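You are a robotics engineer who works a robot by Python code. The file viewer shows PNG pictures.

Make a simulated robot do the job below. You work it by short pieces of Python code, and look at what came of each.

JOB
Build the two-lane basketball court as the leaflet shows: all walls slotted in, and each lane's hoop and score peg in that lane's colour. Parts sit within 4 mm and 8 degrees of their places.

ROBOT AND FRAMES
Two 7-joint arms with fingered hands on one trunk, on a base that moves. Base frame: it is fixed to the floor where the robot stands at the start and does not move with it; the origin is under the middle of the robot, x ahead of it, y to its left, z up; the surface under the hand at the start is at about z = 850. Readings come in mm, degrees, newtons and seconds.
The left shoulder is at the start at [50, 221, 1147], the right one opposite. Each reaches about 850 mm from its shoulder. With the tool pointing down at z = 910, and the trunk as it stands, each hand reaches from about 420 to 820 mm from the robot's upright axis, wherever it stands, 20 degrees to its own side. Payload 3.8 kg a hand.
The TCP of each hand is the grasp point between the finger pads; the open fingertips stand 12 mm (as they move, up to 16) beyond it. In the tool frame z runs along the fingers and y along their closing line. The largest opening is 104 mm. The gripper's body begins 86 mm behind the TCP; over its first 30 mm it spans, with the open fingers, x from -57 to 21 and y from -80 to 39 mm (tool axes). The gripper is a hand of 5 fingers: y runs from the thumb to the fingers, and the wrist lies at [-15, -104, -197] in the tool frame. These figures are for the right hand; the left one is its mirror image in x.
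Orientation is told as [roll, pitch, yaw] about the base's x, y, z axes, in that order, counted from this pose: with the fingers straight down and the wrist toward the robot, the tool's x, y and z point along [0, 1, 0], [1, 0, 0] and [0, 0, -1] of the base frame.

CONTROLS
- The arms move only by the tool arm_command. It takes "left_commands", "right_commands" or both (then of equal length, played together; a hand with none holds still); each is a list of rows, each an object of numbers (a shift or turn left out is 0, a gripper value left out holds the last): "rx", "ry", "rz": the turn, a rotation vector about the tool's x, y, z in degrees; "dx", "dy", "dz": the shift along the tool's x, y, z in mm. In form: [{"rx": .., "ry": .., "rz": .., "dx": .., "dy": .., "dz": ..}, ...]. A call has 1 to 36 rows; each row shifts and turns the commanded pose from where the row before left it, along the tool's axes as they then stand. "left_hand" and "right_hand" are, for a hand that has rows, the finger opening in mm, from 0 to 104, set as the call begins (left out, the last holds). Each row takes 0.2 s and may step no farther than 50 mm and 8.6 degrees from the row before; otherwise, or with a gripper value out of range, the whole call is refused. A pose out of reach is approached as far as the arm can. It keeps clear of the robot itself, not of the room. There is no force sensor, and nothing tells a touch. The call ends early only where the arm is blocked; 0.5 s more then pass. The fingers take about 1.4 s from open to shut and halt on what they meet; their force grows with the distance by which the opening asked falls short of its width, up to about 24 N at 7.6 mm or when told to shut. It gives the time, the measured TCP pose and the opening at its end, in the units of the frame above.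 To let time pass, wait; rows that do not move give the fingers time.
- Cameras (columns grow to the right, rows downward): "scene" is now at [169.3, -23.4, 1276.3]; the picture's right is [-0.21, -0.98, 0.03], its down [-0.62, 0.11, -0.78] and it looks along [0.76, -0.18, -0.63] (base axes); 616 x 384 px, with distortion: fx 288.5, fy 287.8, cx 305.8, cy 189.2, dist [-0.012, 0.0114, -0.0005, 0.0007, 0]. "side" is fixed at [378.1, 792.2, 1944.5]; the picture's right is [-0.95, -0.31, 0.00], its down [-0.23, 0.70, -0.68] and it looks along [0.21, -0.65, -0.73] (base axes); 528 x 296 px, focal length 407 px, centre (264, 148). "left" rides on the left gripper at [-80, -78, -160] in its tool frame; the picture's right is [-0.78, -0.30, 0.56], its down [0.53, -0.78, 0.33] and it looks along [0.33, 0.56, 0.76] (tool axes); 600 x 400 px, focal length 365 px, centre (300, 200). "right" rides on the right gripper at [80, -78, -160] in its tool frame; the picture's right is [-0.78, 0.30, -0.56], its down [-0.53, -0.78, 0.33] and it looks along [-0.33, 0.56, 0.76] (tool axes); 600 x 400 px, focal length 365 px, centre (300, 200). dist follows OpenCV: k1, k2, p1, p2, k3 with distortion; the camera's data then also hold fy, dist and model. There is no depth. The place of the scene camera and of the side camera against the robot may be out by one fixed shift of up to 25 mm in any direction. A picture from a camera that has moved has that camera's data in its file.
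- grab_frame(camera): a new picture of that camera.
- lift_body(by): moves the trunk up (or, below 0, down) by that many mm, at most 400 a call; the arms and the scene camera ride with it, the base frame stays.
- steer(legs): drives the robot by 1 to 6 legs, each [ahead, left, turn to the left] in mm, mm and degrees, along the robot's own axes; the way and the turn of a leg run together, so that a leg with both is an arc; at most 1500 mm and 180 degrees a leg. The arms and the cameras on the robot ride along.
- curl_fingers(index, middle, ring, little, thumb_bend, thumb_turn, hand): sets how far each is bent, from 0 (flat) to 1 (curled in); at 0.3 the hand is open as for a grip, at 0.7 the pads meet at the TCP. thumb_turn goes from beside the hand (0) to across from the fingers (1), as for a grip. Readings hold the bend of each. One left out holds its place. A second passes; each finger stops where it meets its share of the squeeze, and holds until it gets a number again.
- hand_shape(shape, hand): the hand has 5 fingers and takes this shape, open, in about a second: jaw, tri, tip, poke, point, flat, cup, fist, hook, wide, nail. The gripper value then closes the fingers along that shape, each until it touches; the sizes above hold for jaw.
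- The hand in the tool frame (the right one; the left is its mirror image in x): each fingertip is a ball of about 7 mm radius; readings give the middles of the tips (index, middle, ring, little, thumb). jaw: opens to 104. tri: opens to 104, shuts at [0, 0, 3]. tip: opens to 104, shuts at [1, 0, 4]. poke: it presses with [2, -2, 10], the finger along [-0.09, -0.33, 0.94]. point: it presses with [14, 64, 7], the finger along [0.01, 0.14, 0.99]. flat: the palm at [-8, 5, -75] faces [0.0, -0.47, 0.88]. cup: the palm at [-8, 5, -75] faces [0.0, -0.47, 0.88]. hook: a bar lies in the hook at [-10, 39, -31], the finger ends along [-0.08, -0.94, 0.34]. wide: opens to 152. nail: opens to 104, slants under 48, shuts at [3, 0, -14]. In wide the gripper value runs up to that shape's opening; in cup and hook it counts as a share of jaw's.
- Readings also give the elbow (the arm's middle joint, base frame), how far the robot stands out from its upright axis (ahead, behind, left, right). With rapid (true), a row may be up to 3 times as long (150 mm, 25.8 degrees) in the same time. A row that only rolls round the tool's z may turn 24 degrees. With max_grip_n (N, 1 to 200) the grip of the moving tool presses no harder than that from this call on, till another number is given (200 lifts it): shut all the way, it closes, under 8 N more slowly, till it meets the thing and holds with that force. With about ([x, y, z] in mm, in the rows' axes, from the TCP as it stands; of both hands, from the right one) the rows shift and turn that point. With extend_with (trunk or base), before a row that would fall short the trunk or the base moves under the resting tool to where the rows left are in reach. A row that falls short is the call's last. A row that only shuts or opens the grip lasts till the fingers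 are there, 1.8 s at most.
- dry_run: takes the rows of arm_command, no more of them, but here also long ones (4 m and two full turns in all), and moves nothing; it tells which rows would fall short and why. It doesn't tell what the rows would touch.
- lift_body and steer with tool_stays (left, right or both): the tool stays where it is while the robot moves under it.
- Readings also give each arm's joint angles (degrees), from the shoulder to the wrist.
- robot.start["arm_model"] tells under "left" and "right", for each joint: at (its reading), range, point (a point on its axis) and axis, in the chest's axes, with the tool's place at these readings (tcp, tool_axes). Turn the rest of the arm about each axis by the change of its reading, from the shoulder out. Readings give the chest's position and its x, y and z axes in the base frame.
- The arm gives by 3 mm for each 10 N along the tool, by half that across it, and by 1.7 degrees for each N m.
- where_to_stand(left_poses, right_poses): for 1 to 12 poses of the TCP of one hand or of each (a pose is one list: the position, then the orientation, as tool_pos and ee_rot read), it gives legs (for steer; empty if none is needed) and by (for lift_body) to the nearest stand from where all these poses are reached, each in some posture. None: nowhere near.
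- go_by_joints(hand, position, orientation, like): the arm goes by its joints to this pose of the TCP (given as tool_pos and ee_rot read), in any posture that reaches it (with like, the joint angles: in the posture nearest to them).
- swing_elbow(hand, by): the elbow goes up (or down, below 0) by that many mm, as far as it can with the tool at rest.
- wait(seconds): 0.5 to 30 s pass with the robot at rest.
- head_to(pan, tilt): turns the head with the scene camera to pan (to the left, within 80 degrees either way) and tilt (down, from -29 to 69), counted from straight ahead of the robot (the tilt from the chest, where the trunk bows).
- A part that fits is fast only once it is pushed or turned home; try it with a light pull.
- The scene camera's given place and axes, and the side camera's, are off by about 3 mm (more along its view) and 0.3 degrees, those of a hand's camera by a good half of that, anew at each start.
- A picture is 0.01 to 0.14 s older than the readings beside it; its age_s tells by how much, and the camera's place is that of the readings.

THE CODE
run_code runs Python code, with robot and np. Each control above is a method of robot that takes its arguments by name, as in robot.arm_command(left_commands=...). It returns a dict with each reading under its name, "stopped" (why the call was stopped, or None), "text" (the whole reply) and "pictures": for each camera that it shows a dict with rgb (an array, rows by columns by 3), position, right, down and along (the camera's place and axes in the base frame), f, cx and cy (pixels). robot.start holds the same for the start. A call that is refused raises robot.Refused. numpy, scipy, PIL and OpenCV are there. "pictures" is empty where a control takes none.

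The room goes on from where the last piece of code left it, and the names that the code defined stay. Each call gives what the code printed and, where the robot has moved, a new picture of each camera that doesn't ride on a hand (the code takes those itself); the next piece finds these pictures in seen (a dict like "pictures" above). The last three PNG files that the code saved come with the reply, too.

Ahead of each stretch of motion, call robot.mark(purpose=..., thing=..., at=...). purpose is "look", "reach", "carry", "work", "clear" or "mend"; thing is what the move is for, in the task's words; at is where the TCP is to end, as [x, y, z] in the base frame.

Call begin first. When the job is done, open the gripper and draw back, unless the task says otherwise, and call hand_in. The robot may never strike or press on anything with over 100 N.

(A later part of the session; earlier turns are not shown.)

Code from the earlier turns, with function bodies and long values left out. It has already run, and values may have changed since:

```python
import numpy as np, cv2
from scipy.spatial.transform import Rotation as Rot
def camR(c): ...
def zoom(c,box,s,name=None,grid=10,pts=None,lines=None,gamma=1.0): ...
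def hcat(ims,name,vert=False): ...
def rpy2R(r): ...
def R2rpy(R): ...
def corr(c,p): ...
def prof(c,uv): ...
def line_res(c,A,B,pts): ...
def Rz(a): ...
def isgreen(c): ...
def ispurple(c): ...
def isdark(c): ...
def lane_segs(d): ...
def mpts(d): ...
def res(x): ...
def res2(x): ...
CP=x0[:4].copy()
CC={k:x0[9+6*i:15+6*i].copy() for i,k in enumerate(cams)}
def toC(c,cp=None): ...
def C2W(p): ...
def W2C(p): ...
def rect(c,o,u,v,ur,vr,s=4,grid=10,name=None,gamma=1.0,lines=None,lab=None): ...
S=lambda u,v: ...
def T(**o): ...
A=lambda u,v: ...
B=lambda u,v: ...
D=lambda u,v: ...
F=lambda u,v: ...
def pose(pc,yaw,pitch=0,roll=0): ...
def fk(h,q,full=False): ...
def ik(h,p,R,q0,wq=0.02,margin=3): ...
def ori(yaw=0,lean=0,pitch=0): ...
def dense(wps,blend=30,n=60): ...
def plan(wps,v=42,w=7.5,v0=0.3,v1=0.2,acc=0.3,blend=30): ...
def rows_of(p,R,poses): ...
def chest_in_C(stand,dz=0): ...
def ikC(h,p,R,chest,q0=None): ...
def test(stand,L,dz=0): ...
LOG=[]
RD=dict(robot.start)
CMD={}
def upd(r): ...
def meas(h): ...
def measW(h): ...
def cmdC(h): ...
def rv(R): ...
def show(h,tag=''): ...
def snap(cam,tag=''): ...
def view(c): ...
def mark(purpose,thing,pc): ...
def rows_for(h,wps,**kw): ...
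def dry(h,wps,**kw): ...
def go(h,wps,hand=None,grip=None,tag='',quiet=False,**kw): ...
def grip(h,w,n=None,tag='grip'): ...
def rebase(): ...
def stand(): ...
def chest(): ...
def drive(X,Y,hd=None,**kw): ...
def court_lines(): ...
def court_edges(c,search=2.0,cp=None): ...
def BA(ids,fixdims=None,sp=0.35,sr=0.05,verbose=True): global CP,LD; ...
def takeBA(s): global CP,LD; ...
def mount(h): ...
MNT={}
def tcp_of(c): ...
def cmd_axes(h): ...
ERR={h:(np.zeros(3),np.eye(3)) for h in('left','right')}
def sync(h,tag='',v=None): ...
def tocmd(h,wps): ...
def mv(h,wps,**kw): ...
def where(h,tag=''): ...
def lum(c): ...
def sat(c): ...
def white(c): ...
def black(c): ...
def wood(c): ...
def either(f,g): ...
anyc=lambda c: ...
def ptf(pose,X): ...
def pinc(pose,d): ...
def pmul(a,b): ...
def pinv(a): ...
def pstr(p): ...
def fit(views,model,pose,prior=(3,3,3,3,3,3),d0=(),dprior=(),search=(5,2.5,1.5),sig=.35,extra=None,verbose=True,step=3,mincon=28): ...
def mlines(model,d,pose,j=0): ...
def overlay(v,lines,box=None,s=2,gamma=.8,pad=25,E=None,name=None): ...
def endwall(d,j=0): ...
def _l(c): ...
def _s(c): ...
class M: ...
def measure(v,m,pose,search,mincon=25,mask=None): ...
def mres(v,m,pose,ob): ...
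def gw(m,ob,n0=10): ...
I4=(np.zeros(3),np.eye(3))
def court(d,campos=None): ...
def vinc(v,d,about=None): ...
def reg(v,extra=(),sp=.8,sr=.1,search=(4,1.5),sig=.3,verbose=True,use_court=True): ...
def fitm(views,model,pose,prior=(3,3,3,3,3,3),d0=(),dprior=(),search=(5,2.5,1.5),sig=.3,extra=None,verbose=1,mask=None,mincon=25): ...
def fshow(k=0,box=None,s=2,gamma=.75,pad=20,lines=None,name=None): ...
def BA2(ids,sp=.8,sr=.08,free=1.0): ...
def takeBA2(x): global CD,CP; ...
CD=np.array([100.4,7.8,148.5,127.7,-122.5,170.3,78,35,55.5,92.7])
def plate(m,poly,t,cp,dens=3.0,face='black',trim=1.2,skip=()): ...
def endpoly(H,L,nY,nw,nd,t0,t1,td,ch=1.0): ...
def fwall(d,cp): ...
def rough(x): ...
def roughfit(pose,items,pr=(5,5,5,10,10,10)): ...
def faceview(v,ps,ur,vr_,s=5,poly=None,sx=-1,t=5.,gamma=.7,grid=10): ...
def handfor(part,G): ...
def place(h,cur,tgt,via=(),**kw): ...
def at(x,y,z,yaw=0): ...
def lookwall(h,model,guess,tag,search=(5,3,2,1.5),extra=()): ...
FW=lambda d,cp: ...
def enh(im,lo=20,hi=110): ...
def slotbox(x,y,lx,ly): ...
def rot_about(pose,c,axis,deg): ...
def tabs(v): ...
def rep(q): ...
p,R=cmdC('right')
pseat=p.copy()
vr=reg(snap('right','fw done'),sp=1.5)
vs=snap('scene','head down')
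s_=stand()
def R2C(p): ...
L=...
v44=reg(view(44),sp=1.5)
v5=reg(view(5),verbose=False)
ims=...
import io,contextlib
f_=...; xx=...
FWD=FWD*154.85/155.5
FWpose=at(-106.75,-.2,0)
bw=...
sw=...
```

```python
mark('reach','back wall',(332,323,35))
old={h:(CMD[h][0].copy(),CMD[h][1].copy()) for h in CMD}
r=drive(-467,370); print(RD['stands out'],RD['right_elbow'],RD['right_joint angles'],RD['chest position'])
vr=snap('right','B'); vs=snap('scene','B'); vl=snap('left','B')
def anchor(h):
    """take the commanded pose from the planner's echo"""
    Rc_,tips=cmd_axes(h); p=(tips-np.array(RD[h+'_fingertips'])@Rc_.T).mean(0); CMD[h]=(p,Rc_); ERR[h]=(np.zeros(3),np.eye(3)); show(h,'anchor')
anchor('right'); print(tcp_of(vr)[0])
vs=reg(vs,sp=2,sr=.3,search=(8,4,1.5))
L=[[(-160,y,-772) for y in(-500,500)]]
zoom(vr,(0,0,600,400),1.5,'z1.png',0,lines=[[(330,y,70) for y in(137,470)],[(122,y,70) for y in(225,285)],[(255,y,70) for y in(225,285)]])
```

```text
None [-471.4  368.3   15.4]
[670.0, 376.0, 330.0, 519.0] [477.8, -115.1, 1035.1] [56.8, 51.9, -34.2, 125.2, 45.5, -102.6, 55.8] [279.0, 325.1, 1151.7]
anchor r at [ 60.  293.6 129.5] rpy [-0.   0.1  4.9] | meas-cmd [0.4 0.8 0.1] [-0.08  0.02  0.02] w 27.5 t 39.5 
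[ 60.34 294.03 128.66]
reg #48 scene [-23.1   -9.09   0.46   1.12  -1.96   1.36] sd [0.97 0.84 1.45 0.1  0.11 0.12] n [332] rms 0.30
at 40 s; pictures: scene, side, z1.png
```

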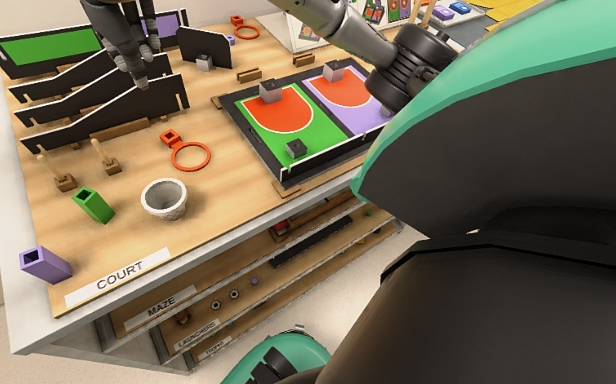

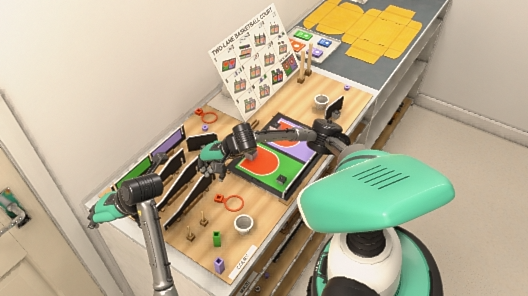

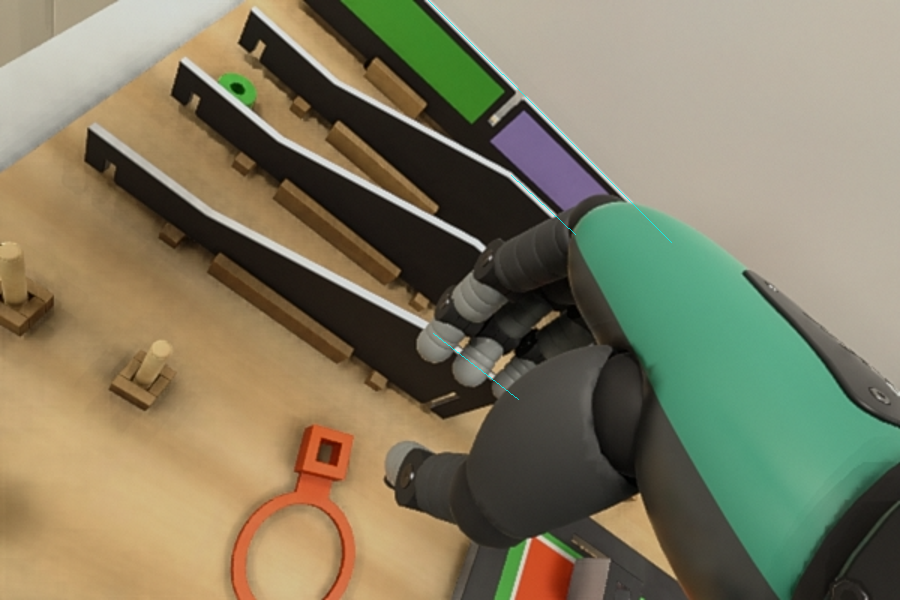

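```python
libC=r'''
def view(c):
    if isinstance(c,int): c=LOG[c]
    if c['cam']=='scene':
        p=CC['scene']; o=corr(c,np.r_[0,0,0,p[3:]]); o['position']=o['position']+Rz(c['rd']['robot x, y, heading'][2])@(p[:3]@camR(LOG[2]))
        return toC(o)
    return toC(corr(c,CC[c['cam']]))
OCC={}   # name -> (first picture id, list of (pose,lo,hi))
def box(pose,lo,hi): return (pose,np.array(lo,float),np.array(hi,float))
def hidden(v,Pw,skip=(),pad=1.5,more=()):
    h=np.zeros(len(Pw),bool); B=list(more)
    for k,(i0,bs) in OCC.items():
        if k not in skip and v['id']>=i0: B+=bs
    for ps,lo,hi in B:
        a=(Pw-ps[0])@ps[1]; c=(v['position']-ps[0])@ps[1]; d=c-a; d[abs(d)<1e-9]=1e-9
        t0=(lo-pad-a)/d; t1=(hi+pad-a)/d
        tn=np.minimum(t0,t1).max(1); tf=np.maximum(t0,t1).min(1)
        h|=(tn<tf)&(tf>0)&(tn<1)
    return h
_measure=measure if 'MEAS0' not in globals() else MEAS0
MEAS0=_measure
SKIP=[]; MORE=[]
def measure(v,m,pose,search,mincon=25,mask=None):
    hid=hidden(v,m.p@pose[1].T+pose[0],SKIP+list(getattr(m,'skip',[])),more=MORE if getattr(m,'fixed',False) else ())
    return MEAS0(v,m,pose,search,mincon,(lambda uv:~hid) if mask is None else (lambda uv:~hid&mask(uv)))
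_court=court if 'COURT0' not in globals() else COURT0
COURT0=_court
def court(d,campos=None):
    m=COURT0(d,campos); m.fixed=True; return m
def bwall(d,cp):
    H,L,nY,nw,nd,t0,t1,td,p0,p1,z0,z1=d; m=M(); P_=endpoly(H,L,nY,nw,nd,t0,t1,td)+[(-L,H*.999)]
    plate(m,P_,5.0,cp,skip=[11+6*i+j for i in range(3) for j in(0,4)]+[len(P_)-2])
    if cp[0]<0:
        for sg,col in((1,'green'),(-1,'purple')):
            x=-2.6
            m.seg((x,sg*(p0+2),z0),(x,sg*(p1-2),z0),40,(0,0,1),col,'black',1.5); m.seg((x,sg*(p0+2),z1),(x,sg*(p1-2),z1),40,(0,0,-1),col,'n'+col,1.25)
            m.seg((x,sg*p0,z0+2),(x,sg*p0,z1-2),12,(0,sg,0),col,'black',1.5); m.seg((x,sg*p1,z0+2),(x,sg*p1,z1-2),12,(0,-sg,0),col,'black',1.5)
    return m.done()
def sidepoly(d):
    """y runs from the tall end (-) to the low end (+), origin midway between the notches"""
    H,h,L0,L1,nY,nw,k0,k1,t0,t1,td,n0,n1=d
    return [(-L0,0),(-nY-nw,0),(-nY-nw,n0),(-nY+nw,n0),(-nY+nw,0),(t0,0),(t0,-td),(t1,-td),(t1,0),(nY-nw,0),(nY-nw,n1),(nY+nw,n1),(nY+nw,0),(L1,0),(L1,h),(k1,h),(k0,H),(-L0,H)]
def swall(d,cp):
    m=M(); plate(m,sidepoly(d),5.0,cp)
    if cp[1]<d[3]: m.seg((-1.7,d[3],d[1]),(1.7,d[3],d[1]),3,(0,-1,0),'white','nwhite',1.5)
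    if cp[1]>-d[2]: m.seg((-1.7,-d[2],d[0]),(1.7,-d[2],d[0]),3,(0,1,0),'white','nwhite',1.5)
    return m.done()
def sideboxes(ps): return [box(ps,(-2.5,-122,0),(2.5,-40,70)),box(ps,(-2.5,-40,0),(2.5,0,62)),box(ps,(-2.5,0,0),(2.5,30,48)),box(ps,(-2.5,30,0),(2.5,55,38)),box(ps,(-2.5,55,0),(2.5,122,30))]
'''
open('libC.py','w').write(libC); exec(libC)
OCC['fw']=(38,[box(FWpose,(-2.5,-168,0),(2.5,168,30))])
OCC['sock']=(0,[box(at(81.3,y,0),(-16.5,-16.5,0),(16.5,16.5,30)) for y in(78,-78)]+[box(at(-65,y,0),(-13,-13,0),(13,13,16)) for y in(112,-112)])
vs=reg(view(48),sp=2.5,sr=.25,search=(8,4,1.5)); v47=reg(view(47),sp=1)
V0=[reg(view(i),verbose=False) for i in(0,4,6,9)]
BWD=np.array([69.7,168.1,154.85,2.8,35,60.2,100.2,7.85,8,147,22,66])
OCC['racks']=(0,[box(at(x,y,-9),(-9,-26,0),(9,26,17)) for x,y in((332,234),(332,374))]+[box(at(x,347,-9),(-9,-48,0),(9,48,17)) for x in(124.5,191,257)])
BWr,BWD=fitm(V0+[v47,vs],bwall,at(332,303.5,-.9),prior=(3,3,.3,.2,1.5,1),d0=BWD,dprior=[1,.1,.05,.1,1,.1,.1,.1,1,1,1.5,1.5],search=(5,3,1.5))
SWD=np.array([69.7,29.6,121.3,121.3,107.25,2.8,-60,55,-22.3,17.6,7.85,35,15])
SWr=[]
for x in(124.5,191.5,257):
    q,d_=fitm(V0+[v47,vs],swall,at(x,346.5,-.9),prior=(3,3,.3,.2,1.5,1),d0=SWD,dprior=[.3,.3,1,1,.1,.1,4,4,.1,.1,.1,1,1],search=(5,3,1.5)); SWr.append(q)
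    if x<130: a=fshow(4,s=3); SWD=d_
hcat([a,faceview(V0[1],SWr[0],(-130,130),(-12,76),3.5,sidepoly(SWD))],'z1.png')
```

```text
reg #48 scene [-4.15 -3.07 -0.15  0.07 -0.02  0.07] sd [1.53 0.87 1.14 0.07 0.12 0.11] n [297] rms 0.09
reg #47 right [-0.02 -0.15  0.27 -0.27 -0.01  0.05] sd [0.6  0.89 1.06 0.14 0.09 0.09] n [48] rms 0.18
fit [332.23 304.33  -0.1 ] [-0.01  0.88  0.01] d [ 68.22 167.25 154.38   3.04  34.77  60.2  100.21   7.85   9.59 146.22  21.92  62.61] sd [0.34 0.06 0.24 0.06 0.38 0.09 0.3  0.17 0.14 0.06 0.46 0.1  0.1  0.1  0.08 0.17 0.16 0.3 ] n [351, 343, 364, 350, 290, 293]
fit [125.27 346.29  -0.86] [ 0.29 -1.51  0.23] d [ 70.97  30.53 121.1  119.56 106.9    2.94 -58.72  58.24 -22.3   17.6    7.85  36.17  16.04] sd [0.12 0.09 0.15 0.08 0.18 0.05 0.3  0.19 0.12 0.13 0.09 0.09 0.56 0.57 0.1  0.1  0.1  0.39 0.31] n [132, 210, 138, 139, 192, 201]
fit [191.08 346.09  -0.87] [ 0.57 -2.97  0.53] d [ 73.03  31.16 120.56 119.5  106.82   2.92 -59.84  58.22 -22.3   17.6    7.85  37.61  16.15] sd [0.17 0.1  0.2  0.11 0.26 0.07 0.44 0.19 0.14 0.13 0.08 0.07 0.58 0.5  0.1  0.1  0.1  0.55 0.32] n [179, 230, 104, 101, 172, 161]
fit [257.75 346.07  -1.43] [ 1.05 -5.68  0.99] d [ 75.89  31.9  120.13 119.41 106.17   3.16 -59.88  58.63 -22.3   17.6    7.85  40.67  16.57] sd [0.37 0.18 0.37 0.16 0.43 0.12 0.71 0.29 0.21 0.15 0.16 0.1  0.56 0.56 0.1  0.1  0.1  0.71 0.33] n [225, 252, 98, 96, 195, 129]
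at 40 s; pictures: z1.png
```

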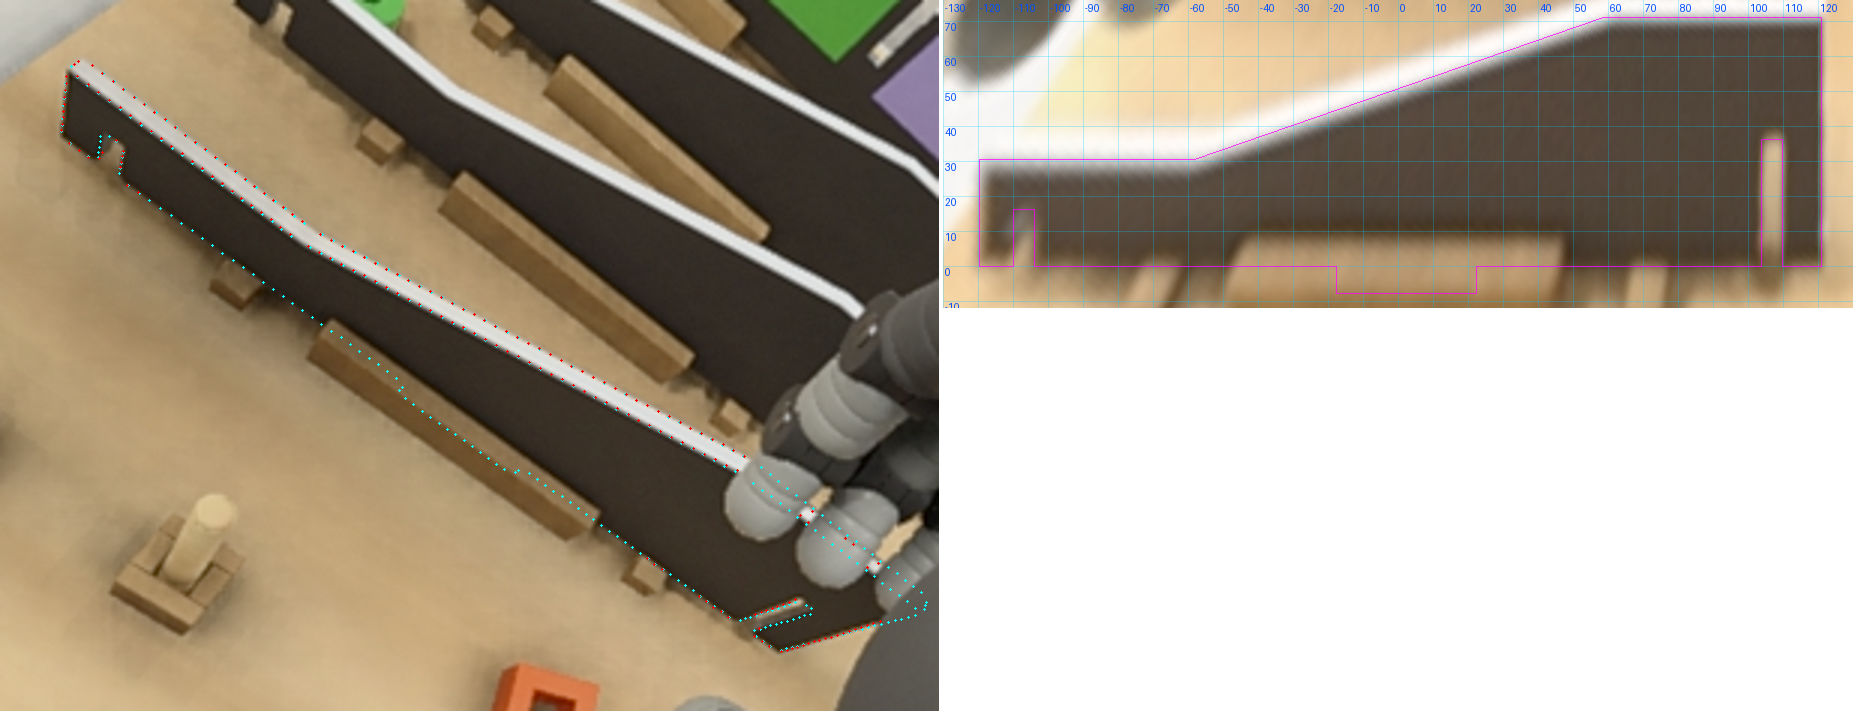

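```python
wp=[((300,320,128),ori(10),40),((332.3,323.3,92),ori(10))]
dry('right',wp+[((332.3,323.3,35),ori(10))])
go('right',wp,hand=30); print(RD['right_joint angles'])
v=snap('right','bw hover'); print(tcp_of(v)[0])
q=fitm([v],lambda d,cp:bwall(BWD,cp),BWr,prior=(3,3,.5,.2,1,.5),search=(8,4,2))
fshow(0,box=(0,0,600,400),s=1.5,name='z1.png')
```

```text
11 rows: every row is in reach
 r at [332.  323.1  92.3] rpy [0.  0.2 9.7] | meas-cmd [-0.3 -0.2  0.3] [-0.03  0.2  -0.26] w 27.1 t 42.0 
[85.5, 17.4, -42.5, 36.3, 37.7, -67.6, 14.7]
[331.67 323.66  91.9 ]
fit [332.69 305.4   -1.3 ] [ 0.01  0.43 -0.02]  sd [0.09 0.05 0.21 0.1  0.05 0.04] n [364]
at 42 s; pictures: scene, side, z1.png
```

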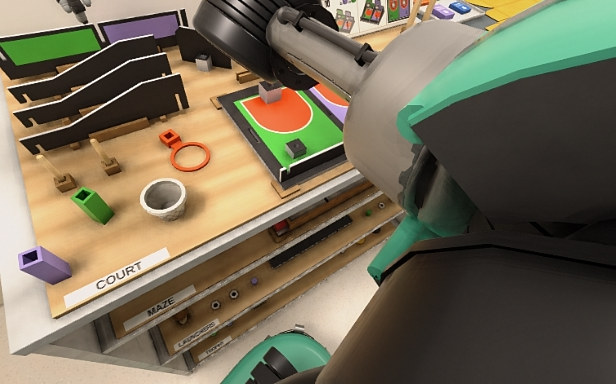

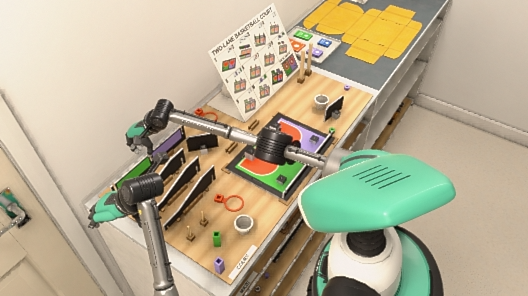

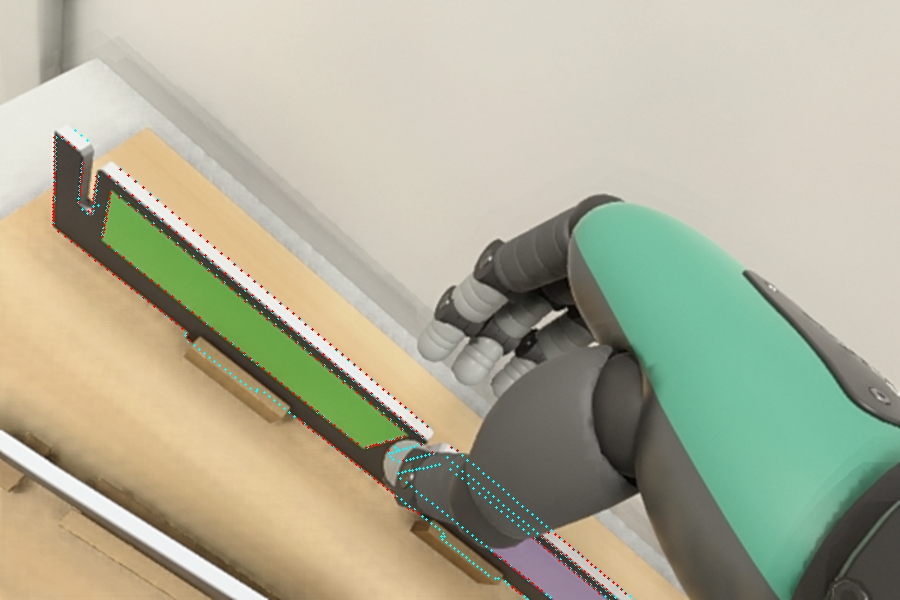

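```python
go('right',[((333.3,308,72),ori(10),10),((333.3,305.3,31.5),ori(10))],v=22)
grip('right',0,24)
v=snap('right','bw gripped')
BW=lambda d,cp:bwall(BWD,cp)
q=fitm([v],BW,at(332.7,305,-1),prior=(3,3,2,.5,2,1),search=(8,4,2))
print('in hand',pstr(pmul(pinv(tcp_of(v)),q)))
pickz=cmdC('right')[0][2]
mark('carry','back wall',(107.6,0,32))
p,R=cmdC('right')
go('right',[(p+[0,0,40],R,10),(p+[-8,0,98],R)],v=28)
print(RD['right_fingertips'])
v=snap('right','bw lifted')
q=fitm([v],BW,pmul(tcp_of(v),pmul(pinv(tcp_of(v['id']-1)),q)),prior=(3,3,2,3,3,4),search=(14,8,4,2),verbose=1)
print('in hand',pstr(pmul(pinv(tcp_of(v)),q)))
fshow(0,box=(0,0,600,400),s=1.5,name='z1.png')
```

```text
r at [333.3 304.3  31. ] rpy [0.  0.1 9.7] | meas-cmd [ 0.  -1.  -0.5] [-0.02  0.1  -0.26] w 27.1 t 43.5 
grip r at [333.8 304.4  31.3] rpy [0.  0.1 9.7] | meas-cmd [ 0.5 -0.9 -0.2] [-0.02  0.1  -0.26] w 0.2 t 45.0 
   tips [[4.7, 7.5, 5.6], [-11.0, 5.9, 4.1], [-27.8, 3.4, 0.6], [-42.5, 3.1, -11.7], [0.3, -7.4, 3.3]] [0.67, 0.7, 0.71, 0.71, 0.7, 1.0]
fit [332.2  304.72  -1.68] [0.   2.04 0.03]  sd [0.12 0.06 0.24 0.14 0.05 0.08] n [300]
in hand [ 0.63 -0.7  32.8 ] [-180.     -1.94   99.77]
 r at [325.7 304.5 128.9] rpy [0.  0.1 9.7] | meas-cmd [ 0.4 -0.8 -0.6] [-0.02  0.1  -0.26] w 0.2 t 46.9 
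[[7.4, 8.3, 4.9], [-10.4, 5.6, 2.4], [-27.1, 1.0, 0.6], [-42.5, 3.1, -11.7], [0.8, -7.6, 3.8]]
fit [323.86 305.91  96.27] [-0.35  2.64 -1.38]  sd [0.06 0.04 0.12 0.07 0.04 0.03] n [354]
in hand [ 1.38 -0.54 33.26] [179.63  -2.62 101.14]
at 47 s; pictures: scene, side, z1.png
```

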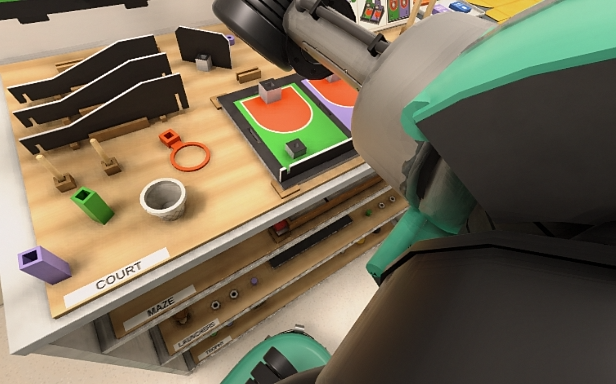

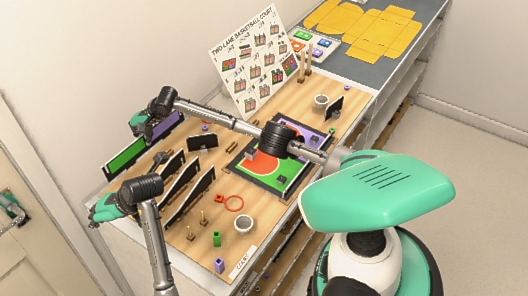

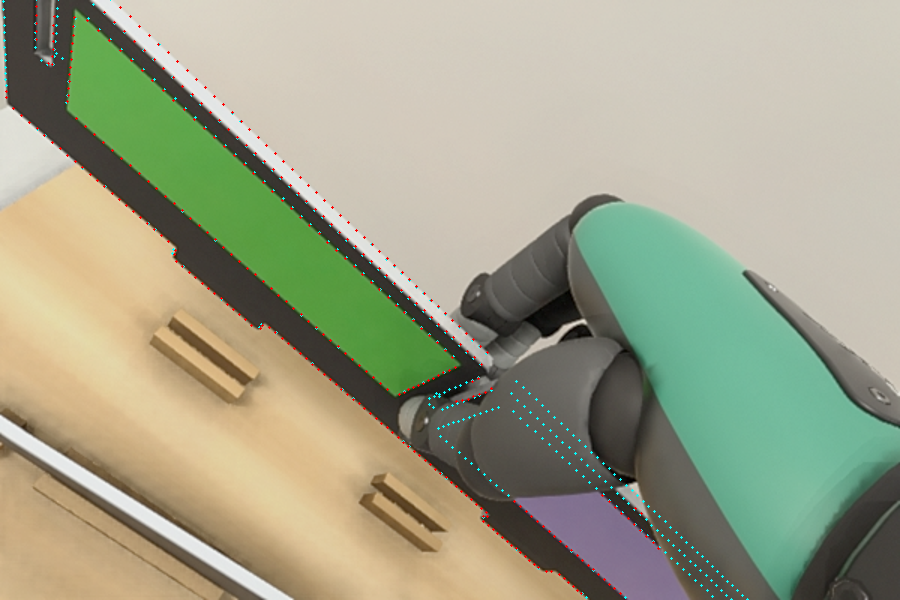

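```python
D0=np.array([69.7,168.15,154.85,2.8,35,60.2,100.2,7.85,9.5,146.5,22,63.5])
q2,d2=fitm([v],bwall,q,prior=(3,3,3,3,3,4),d0=D0,dprior=[2,.1,.03,.2,1,.3,.3,1,1,1,2,2],search=(4,2,1.5),verbose=2)
print('in hand',pstr(pmul(pinv(tcp_of(v)),q2)))
vh=view(50); q3,d3=fitm([vh],bwall,at(332.7,305.4,-1.3),prior=(3,3,3,3,3,4),d0=d2,dprior=[2,.1,.03,.2,1,.1,.1,.1,.1,.1,2,2],search=(4,2,1.5),verbose=1)
faceview(v,q2,(-175,130),(-12,76),4.5,endpoly(*d2[:8])).save('z1.png')
```

```text
fit [324.12 305.67  95.64] [-0.69  2.11 -1.54] d [ 69.76 168.13 154.85   2.61  34.53  60.12  99.88   8.01   9.54 146.47  22.49  63.1 ] sd [0.1  0.05 0.23 0.06 0.13 0.03 0.27 0.1  0.03 0.04 0.27 0.12 0.13 0.13 0.09 0.07 0.15 0.26] n [350]
  #52 0:5/0.0 1:2/-0.0 2:13/0.0 3:1/-0.5 4:40/-0.0 5:2/0.0 6:13/-0.0 7:2/0.1 8:22/0.0 9:3/0.0 12:4/-0.0 13:1/-0.0 15:6/-0.1 16:45/-0.3 17:45/0.4 18:2/0.1 21:7/0.1 22:2/-0.3 23:1/-0.9 31:40/0.0 32:40/-0.0 33:12/0.0 34:12/0.0 35:19/-0.0 36:11/0.0
in hand [ 1.1  -0.33 33.89] [179.29  -2.1  101.31]
fit [333.08 305.12  -2.29] [-0.22  0.28 -0.1 ] d [ 69.13 168.12 154.86   2.63  34.09  60.12  99.88   8.01   9.46 146.44  21.88  62.43] sd [0.26 0.11 0.72 0.15 0.19 0.07 0.63 0.07 0.03 0.04 0.49 0.1  0.09 0.1  0.18 0.06 0.28 0.6 ] n [359]
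at 47 s; pictures: z1.png
```

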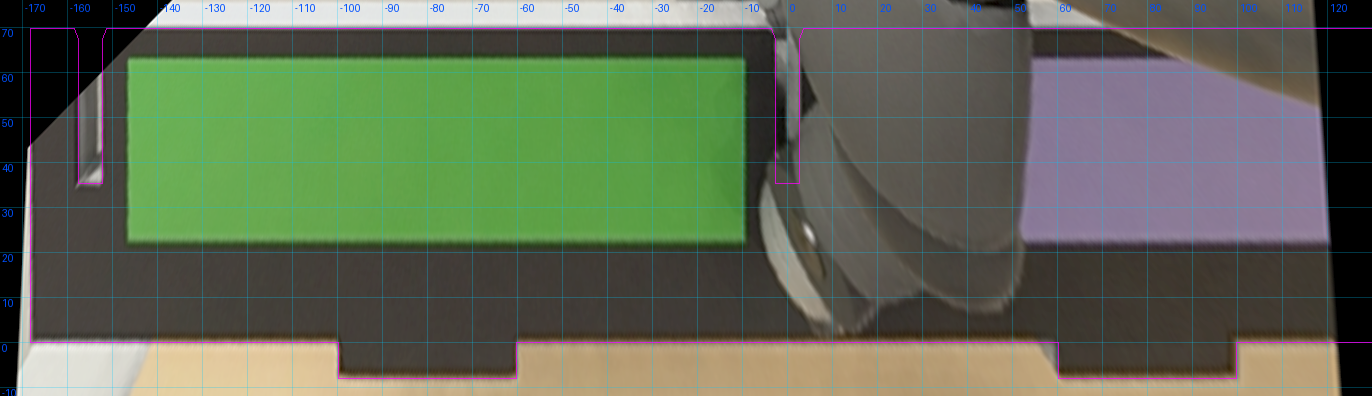

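```python
BWD=d2.copy()
G=pmul(pinv(tcp_of(v)),q2); G=(G[0]-[0,0,1.0],G[1])
wp=[handfor(at(125,25,95),G)+(45,),handfor(at(108.5,0,55),G)+(20,),handfor(at(108,0,14),G)]
go('right',wp,v=34,v0=.2,v1=.12,acc=.2)
print(RD['right_fingertips'],RD['right_joint angles'])
def heldboxes(q,kind):
    return {'bw':[box(q,(-2.5,-168,-8),(2.5,168,70))],'sw':sideboxes(q)}[kind]
def look(h,model,guess,kind,tag,search=(8,4,2,1.5),extra=(),prior=(3,3,2,2,2,3),scene=True,verbose=1):
    global MORE
    MORE=heldboxes(guess,kind)
    vr=reg(snap(h,tag),extra=extra,sp=1.2)
    q=fitm([vr],model,guess,search=search,verbose=verbose,prior=prior,mincon=20); keep=fitm.last
    print('   in hand',pstr(pmul(pinv(cmdC(h)),q)))
    vs=None
    if scene:
        vs=reg(snap('scene',tag),extra=extra,sp=2.5,sr=.15,search=(8,4,1.5),verbose=False)
        print('   with scene:',end=' '); fitm([vr,vs],model,q,search=(3,2,1.5),verbose=1,prior=(5,5,5,3,3,3),mincon=20)
    MORE=[]; fitm.last=keep
    return q,vr,vs
del OCC['racks']
q,vr,vs=look('right',BW,pmul(cmdC('right'),G),'bw','bw over')
fshow(0,box=(0,0,600,400),s=1.7,name='z1.png',gamma=.6)
```

```text
r at [107.   -0.9  46.2] rpy [ 0.5 -2.2 11.2] | meas-cmd [-0.3  0.5 -0.7] [ 0.22  0.04 -0.03] w 0.2 t 51.0 
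[[6.5, 8.2, 5.7], [-10.7, 6.2, 2.9], [-28.1, 1.8, -0.2], [-42.5, 3.1, -11.7], [0.8, -7.6, 3.8]] [35.1, 108.5, -45.8, 105.8, 94.5, -30.4, 11.7]
reg #53 right [ 0.94  1.1   0.75 -0.27 -0.04  0.  ] sd [0.47 0.49 0.21 0.12 0.12 0.05] n [120] rms 0.27
fit [108.79  -0.52  13.55] [-0.67 -0.04 -0.47]  sd [0.1  0.04 0.14 0.07 0.06 0.04] n [264]
   in hand [ 0.44  0.33 33.36] [178.61  -2.05 101.77]
   with scene: fit [108.91  -0.54  13.51] [-0.54 -0.13 -0.4 ]  sd [0.07 0.04 0.09 0.04 0.06 0.03] n [264, 382]
at 51 s; pictures: scene, side, z1.png
```

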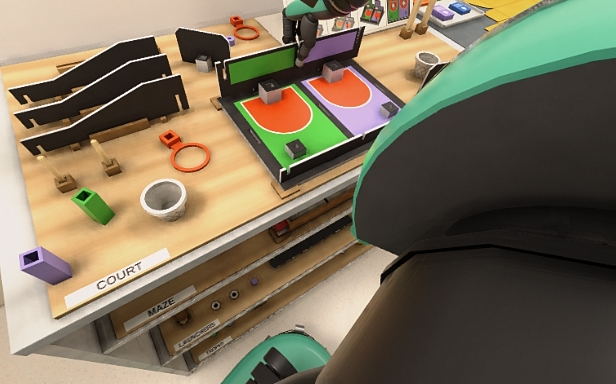

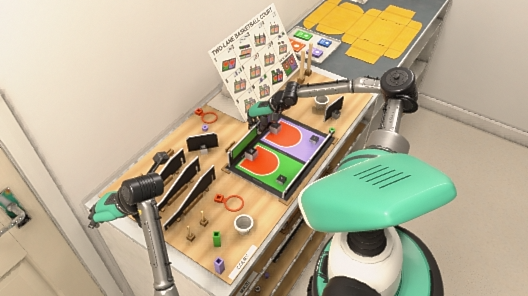

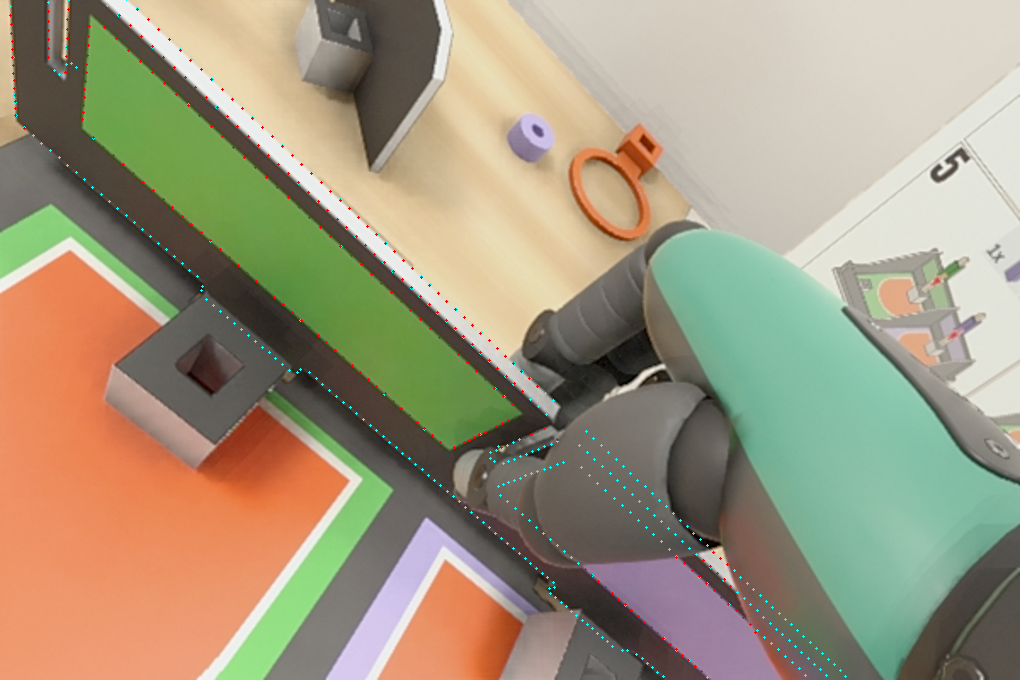

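```python
MORE=heldboxes(q,'bw'); m=court(CD,vr['position']); ob=measure(vr,m,I4,1.5); r=mres(vr,m,I4,ob); g=m.g[ob[0]]; MORE=[]
print(' '.join('%d:%d/%.2f'%(i,(g==i).sum(),np.median(r[g==i])) for i in np.unique(g)))
ims=[rect(vr,(0,0,0),(0,-1,0),(1,0,0),(-y-14,-y+14),(88,116),14,5,gamma=.5,lines=[[(-yy,xx) for xx,yy,_ in slotbox(107.65,np.sign(y)*80.1,3.05,20.5)],[(-150,CD[0]),(150,CD[0])],[(-150,CD[9]),(150,CD[9])]]) for y in(58,-58)]
hcat(ims,'z1.png')
```

```text
0:28/0.07 2:16/0.36 3:3/0.55 5:3/-0.07 6:5/-0.17 7:4/-0.72 8:16/-0.17 11:15/0.06 13:14/0.29 17:11/-0.13 18:4/-0.50
at 51 s; pictures: z1.png
```

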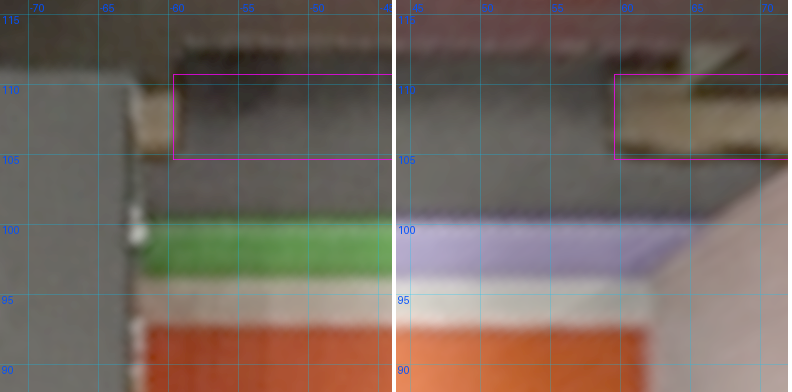

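```python
cur=(q[0]+[.05,0,0],Rot.from_euler('xyz',[-.58,-.08,-.43],degrees=True).as_matrix())
place('right',cur,at(107.7,0,9.5),v=2.5,w=.5)
q,vr,vs=look('right',BW,at(107.7,0,9.5),'bw','bw near',search=(5,3,1.5))
```

```text
r at [106.2  -1.2  42.3] rpy [ 0.9 -2.2 11.7] | meas-cmd [-0.   0.  -0.5] [0.03 0.04 0.05] w 0.2 t 52.3 
reg #55 right [ 1.01  1.26  1.76 -0.31 -0.04 -0.05] sd [0.46 0.51 0.2  0.12 0.12 0.05] n [117] rms 0.26
fit [106.88  -0.17  13.54] [-0.8  -0.89 -1.24]  sd [0.18 0.07 0.33 0.17 0.1  0.11] n [221]
   in hand [ 0.49 -0.3  29.29] [177.86  -1.09 102.96]
   with scene: fit [108.2   -0.86  10.76] [-0.43 -0.22 -1.01]  sd [0.1  0.1  0.16 0.06 0.08 0.05] n [224, 375]
at 52 s; pictures: scene, side
```

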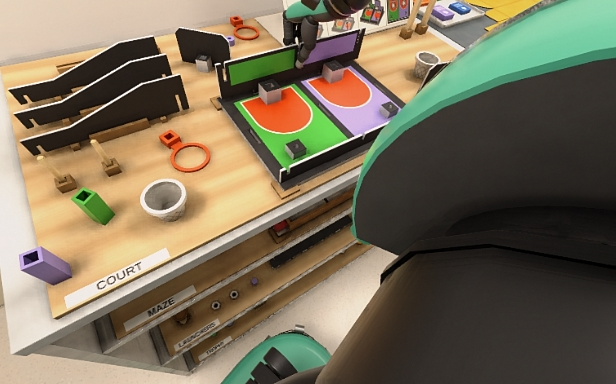

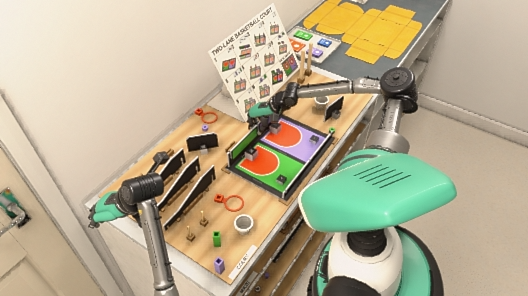

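```python
q=fitm([vr],BW,at(107.7,0,9.5),search=(14,10,6,3,2,1.5),verbose=2,prior=(2,2,.5,1,1,3),mincon=20)
print('   in hand',pstr(pmul(pinv(cmdC('right')),q)))
fshow(0,box=(0,0,520,400),s=1.7,name='z1.png',gamma=.6)
q2=fitm([vr,vs],BW,q,search=(3,2,1.5),verbose=1,prior=(5,5,5,3,3,3),mincon=20)
```

```text
fit [108.56  -1.39   9.93] [-0.76  0.02 -1.25]  sd [0.11 0.04 0.16 0.07 0.07 0.05] n [259]
  #55 9:15/0.0 12:6/0.1 15:7/0.1 16:43/-0.2 17:44/0.2 18:3/0.0 21:1/-1.1 22:4/-0.3 23:3/0.6 31:40/0.0 32:40/-0.0 33:12/-0.0 34:12/-0.0 35:18/-0.0 36:11/0.0
   in hand [-1.1   0.95 32.94] [177.89  -2.   102.98]
fit [108.63  -1.41  10.  ] [-0.68 -0.08 -1.21]  sd [0.08 0.04 0.09 0.04 0.07 0.03] n [257, 380]
at 52 s; pictures: z1.png
```

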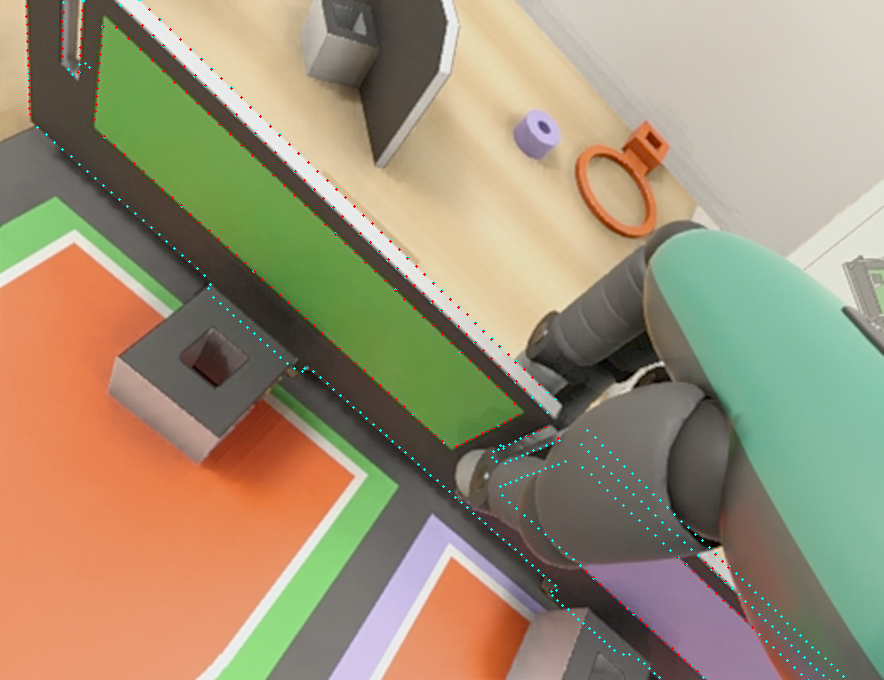

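```python
def tcp_reg(v):
    c=LOG[v['id']]; v0=view(c); T0=tcp_of(c)
    C0=(v0['position'],camR(v0).T); C1=(v['position'],camR(v).T)
    return pmul(C1,pmul(pinv(C0),T0))
MORE=heldboxes(q,'bw')
for i,g in((53,(np.array([108.8,-.5,13.5]),Rot.from_euler('xyz',[-.6,0,-.45],degrees=True).as_matrix())),(55,q)):
    v=reg(view(i),sp=1.2,verbose=False); qq=fitm([v],BW,g,search=(3,1.5),verbose=0,mincon=20); t=tcp_reg(v)
    print(i,'tcp',t[0].round(2),R2rpy(t[1]).round(2),'in hand',pstr(pmul(pinv(t),qq)),LOG[i]['rd']['right_joint angles'],LOG[i]['rd']['chest position'])
MORE=[]
print(cmdC('right')[0],R2rpy(cmdC('right')[1]))
```

```text
53 tcp [107.93  -1.08  47.55] [ 0.27 -2.05 11.33] in hand [ 0.22 -0.27 34.  ] [178.64  -1.91 101.81] [35.1, 108.5, -45.8, 105.8, 94.5, -30.4, 11.7] [277.5, 322.6, 1153.3]
55 tcp [107.19  -1.39  43.83] [ 0.62 -2.15 11.62] in hand [-0.65  0.05 33.89] [178.14  -1.98 102.91] [35.2, 108.2, -46.4, 105.5, 95.3, -29.9, 10.7] [277.5, 322.5, 1153.3]
[106.25  -1.26  42.81] [ 0.87 -2.23 11.69]
at 52 s; pictures: none, as the robot has not moved
```

```python
for c in LOG:
    if c['cam']=='right' and c['id'] in(12,14,16,18,20,22,28,38,51,52,53,55): print(c['id'],c['rd']['time_s'],c['rd']['right_bend'],c['rd']['right_gripper_width'],np.array(c['rd']['right_fingertips'])[:,1])
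ims=[zoom(view(i),(255,170,375,310),4,None,10,gamma=.7) for i in(52,53,55)]
hcat(ims,'z1.png')
```

```text
12 8.4 [0.7, 0.7, 0.7, 0.71, 0.68, 1.0] 0.4 [  6.2   5.6   4.8   3.9 -10.6]
14 10.0 [0.7, 0.7, 0.71, 0.72, 0.69, 1.0] 0.0 [ 7.6  4.8  4.8  2.2 -9. ]
16 12.6 [0.7, 0.71, 0.71, 0.72, 0.69, 1.0] 0.0 [ 6.9  4.4  1.7  2.2 -7.8]
18 13.8 [0.7, 0.71, 0.71, 0.72, 0.69, 1.0] 0.2 [ 6.9  4.4  2.7  2.2 -7.9]
20 15.4 [0.7, 0.71, 0.71, 0.72, 0.69, 1.0] 0.2 [ 6.9  4.4  2.7  2.2 -7.9]
22 16.9 [0.7, 0.71, 0.71, 0.72, 0.69, 1.0] 0.0 [ 6.9  4.8  2.7  2.2 -9.5]
28 21.4 [0.7, 0.71, 0.71, 0.72, 0.69, 1.0] 0.0 [ 6.7  3.7  1.8  2.2 -9.2]
38 29.0 [0.7, 0.71, 0.72, 0.72, 0.69, 1.0] 0.2 [ 7.1  4.4  1.4  2.2 -8.8]
51 45.0 [0.67, 0.7, 0.71, 0.71, 0.7, 1.0] 0.2 [ 7.5  5.9  3.4  3.1 -7.4]
52 46.9 [0.67, 0.71, 0.71, 0.71, 0.7, 1.0] 0.2 [ 8.3  5.6  1.   3.1 -7.6]
53 51.0 [0.67, 0.71, 0.71, 0.71, 0.7, 1.0] 0.2 [ 8.2  6.2  1.8  3.1 -7.6]
55 52.3 [0.67, 0.71, 0.71, 0.71, 0.7, 1.0] 0.2 [ 7.7  5.5  1.8  3.1 -6. ]
at 52 s; pictures: z1.png
```

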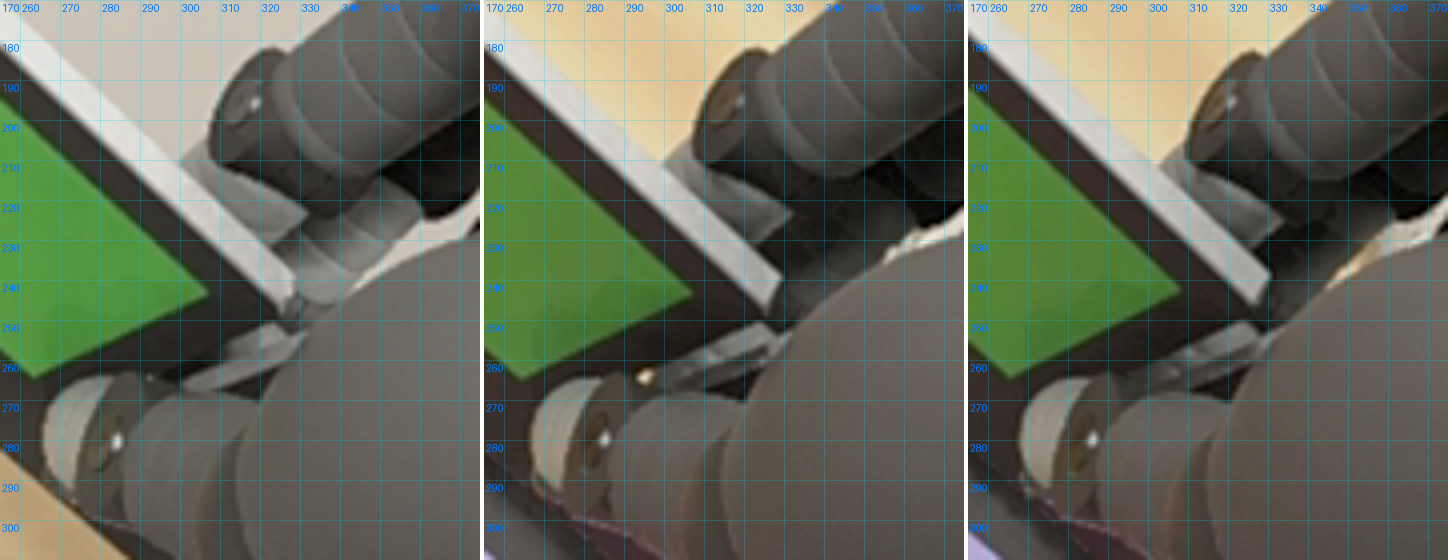

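```python
def atr(x,y,z,roll=0,yaw=0,pitch=0): return (np.array([x,y,z],float),Rz(yaw)@Rot.from_euler('xy',[roll,pitch],degrees=True).as_matrix())
def tabs_rep(q,ys=(80,-80)): print('   tabs',[ptf(q,(0,y,-8)).round(2).tolist() for y in ys])
WS=(14,10,6,3,2,1.5)
place('right',q2,atr(107.7,0,9.8,-.8),v=1,w=.4)
q,vr,vs=look('right',BW,atr(107.7,0,9.8,-.8),'bw','bw near2',search=WS,prior=(2,2,.5,1,1,3)); tabs_rep(q)
```

```text
r at [107.1  -2.1  43.1] rpy [ 0.8 -2.2 12.9] | meas-cmd [ 1.7 -2.3  0.5] [ 0.05 -0.06  0.04] w 0.2 t 53.8 
reg #57 right [ 0.59  1.53  1.12 -0.09 -0.05 -0.05] sd [0.49 0.52 0.28 0.12 0.13 0.06] n [120] rms 0.28
fit [111.99  -3.41  -1.31] [0.15 3.97 3.21]  sd [0.23 0.12 0.45 0.22 0.13 0.15] n [236]
   in hand [-5.57  4.03 44.04] [179.03  -5.95  99.81]
   with scene: fit [110.59  -4.12   1.64] [-1.19  3.51  2.32]  sd [0.13 0.08 0.21 0.1  0.12 0.06] n [236, 123]
   tabs [[106.97, 76.46, -9.07], [115.9, -83.29, -9.5]]
at 54 s; pictures: scene, side
```

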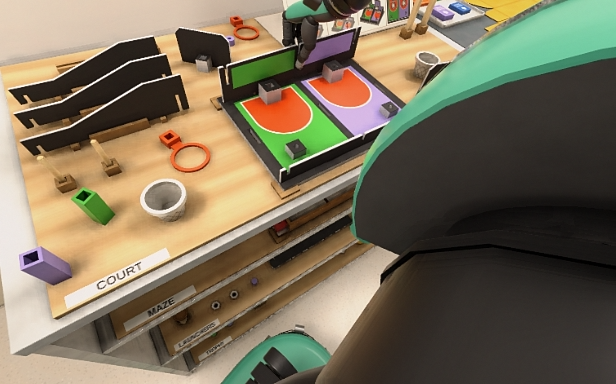

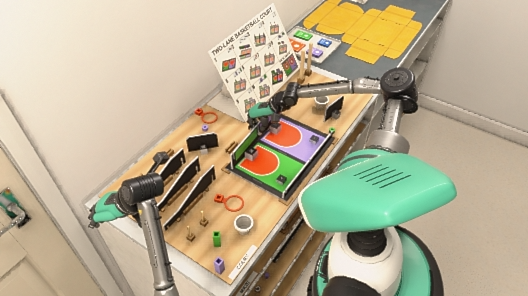

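```python
def msfit(v,model,guess,yaws=(-4,-3,-2,-1,0,1,2,3,4),rolls=(0,),prior=(2,2,.5,1,1,2),search=(6,4,2,1.5),about=(0,0,30)):
    best=None; c=ptf(guess,about)
    for y in yaws:
      for ro in rolls:
        g=rot_about(rot_about(guess,c,(0,0,1),y),c,guess[1][:,0],ro)
        q=fitm([v],model,g,search=search,verbose=0,prior=prior,mincon=20); views,ms,ps,ob=fitm.last
        r=mres(v,ms[0],ps,ob[0]); sc=np.exp(-(r/.5)**2).sum()-((q[0][2]-guess[0][2])/1.)**2
        if best is None or sc>best[0]: best=(sc,q)
    print('   score %.0f'%best[0],end=' ')
    return fitm([v],model,best[1],search=(2,1.5),verbose=1,prior=(3,3,2,2,2,2),mincon=20)
def look(h,model,guess,kind,tag,extra=(),scene=True,new=True,**kw):
    global MORE
    MORE=heldboxes(guess,kind)
    vr=reg(snap(h,tag) if new is True else view(new),extra=extra,sp=1.2)
    q=msfit(vr,model,guess,**kw); keep=fitm.last
    t=tcp_reg(vr); print('   in hand',pstr(pmul(pinv(t),q)),'tcp-cmd',(t[0]-cmdC(h)[0]).round(2))
    vs=None; look.q2=q
    if scene:
        vs=reg(snap('scene',tag) if new is True else view(new+1),extra=extra,sp=2.5,sr=.15,search=(8,4,1.5),verbose=False)
        print('   with scene:',end=' '); look.q2=fitm([vr,vs],model,q,search=(3,2,1.5),verbose=1,prior=(5,5,5,3,3,3),mincon=20)
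    MORE=[]; fitm.last=keep
    return q,vr,vs
q,vr,vs=look('right',BW,atr(107.7,0,9.8,-.8),'bw','',new=57); tabs_rep(q)
fshow(0,box=(0,0,520,400),s=1.4,name='z1.png',gamma=.6)
```

```text
reg #57 right [ 0.59  1.53  1.12 -0.09 -0.05 -0.05] sd [0.49 0.52 0.28 0.12 0.13 0.06] n [120] rms 0.28
   score 220 fit [106.9    0.52   9.75] [0.16 0.89 3.24]  sd [0.12 0.05 0.21 0.11 0.07 0.07] n [246]
   in hand [ 0.32 -0.65 34.07] [179.06  -2.95  99.72] tcp-cmd [ 1.06 -0.55  1.19]
   with scene: fit [106.9    0.49   9.9 ] [0.19 0.82 3.25]  sd [0.07 0.04 0.1  0.05 0.07 0.04] n [242, 376]
   tabs [[102.25, 80.41, 1.98], [111.29, -79.33, 1.53]]
at 54 s; pictures: z1.png
```

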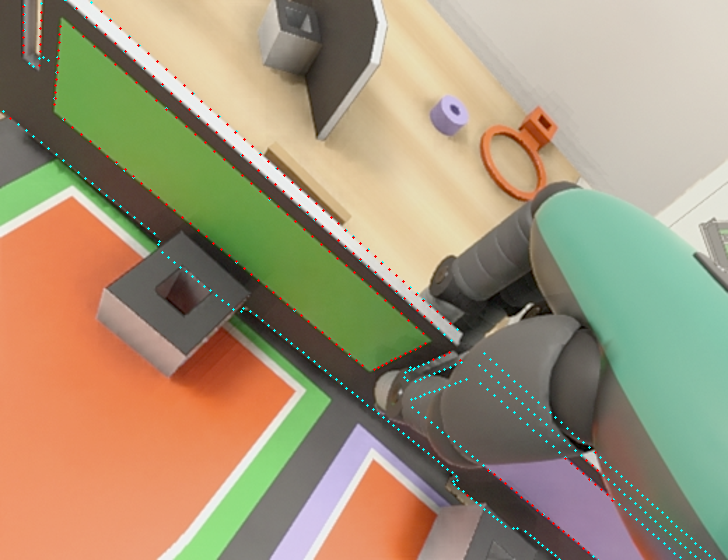

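```python
def inhand(v,model,g,**kw):
    with contextlib.redirect_stdout(io.StringIO()):
        q=msfit(v,model,g,**kw)
    return q,pmul(pinv(tcp_of(v)),q)
vv=[snap('right','w')]
for k in range(3):
    upd(robot.wait(seconds=0.5)); vv.append(snap('right','w'))
G0=pmul(pinv(tcp_reg(vr)),q)
for v in vv:
    q_,G_=inhand(v,BW,pmul(tcp_of(v),G0),yaws=(-4,-2.5,-1,0,1)); print(v['id'],v['rd']['time_s'],pstr(G_))
```

```text
59 53.8 [ 0.32 -0.63 34.09] [179.06  -2.95  99.71]
60 54.3 [ 0.97 -0.6  34.09] [179.21  -2.44  98.31]
61 54.8 [ 0.97 -0.55 34.2 ] [179.12  -2.16  98.21]
62 55.3 [ 0.91 -0.52 34.23] [179.12  -2.18  98.19]
at 55 s; pictures: scene, side
```

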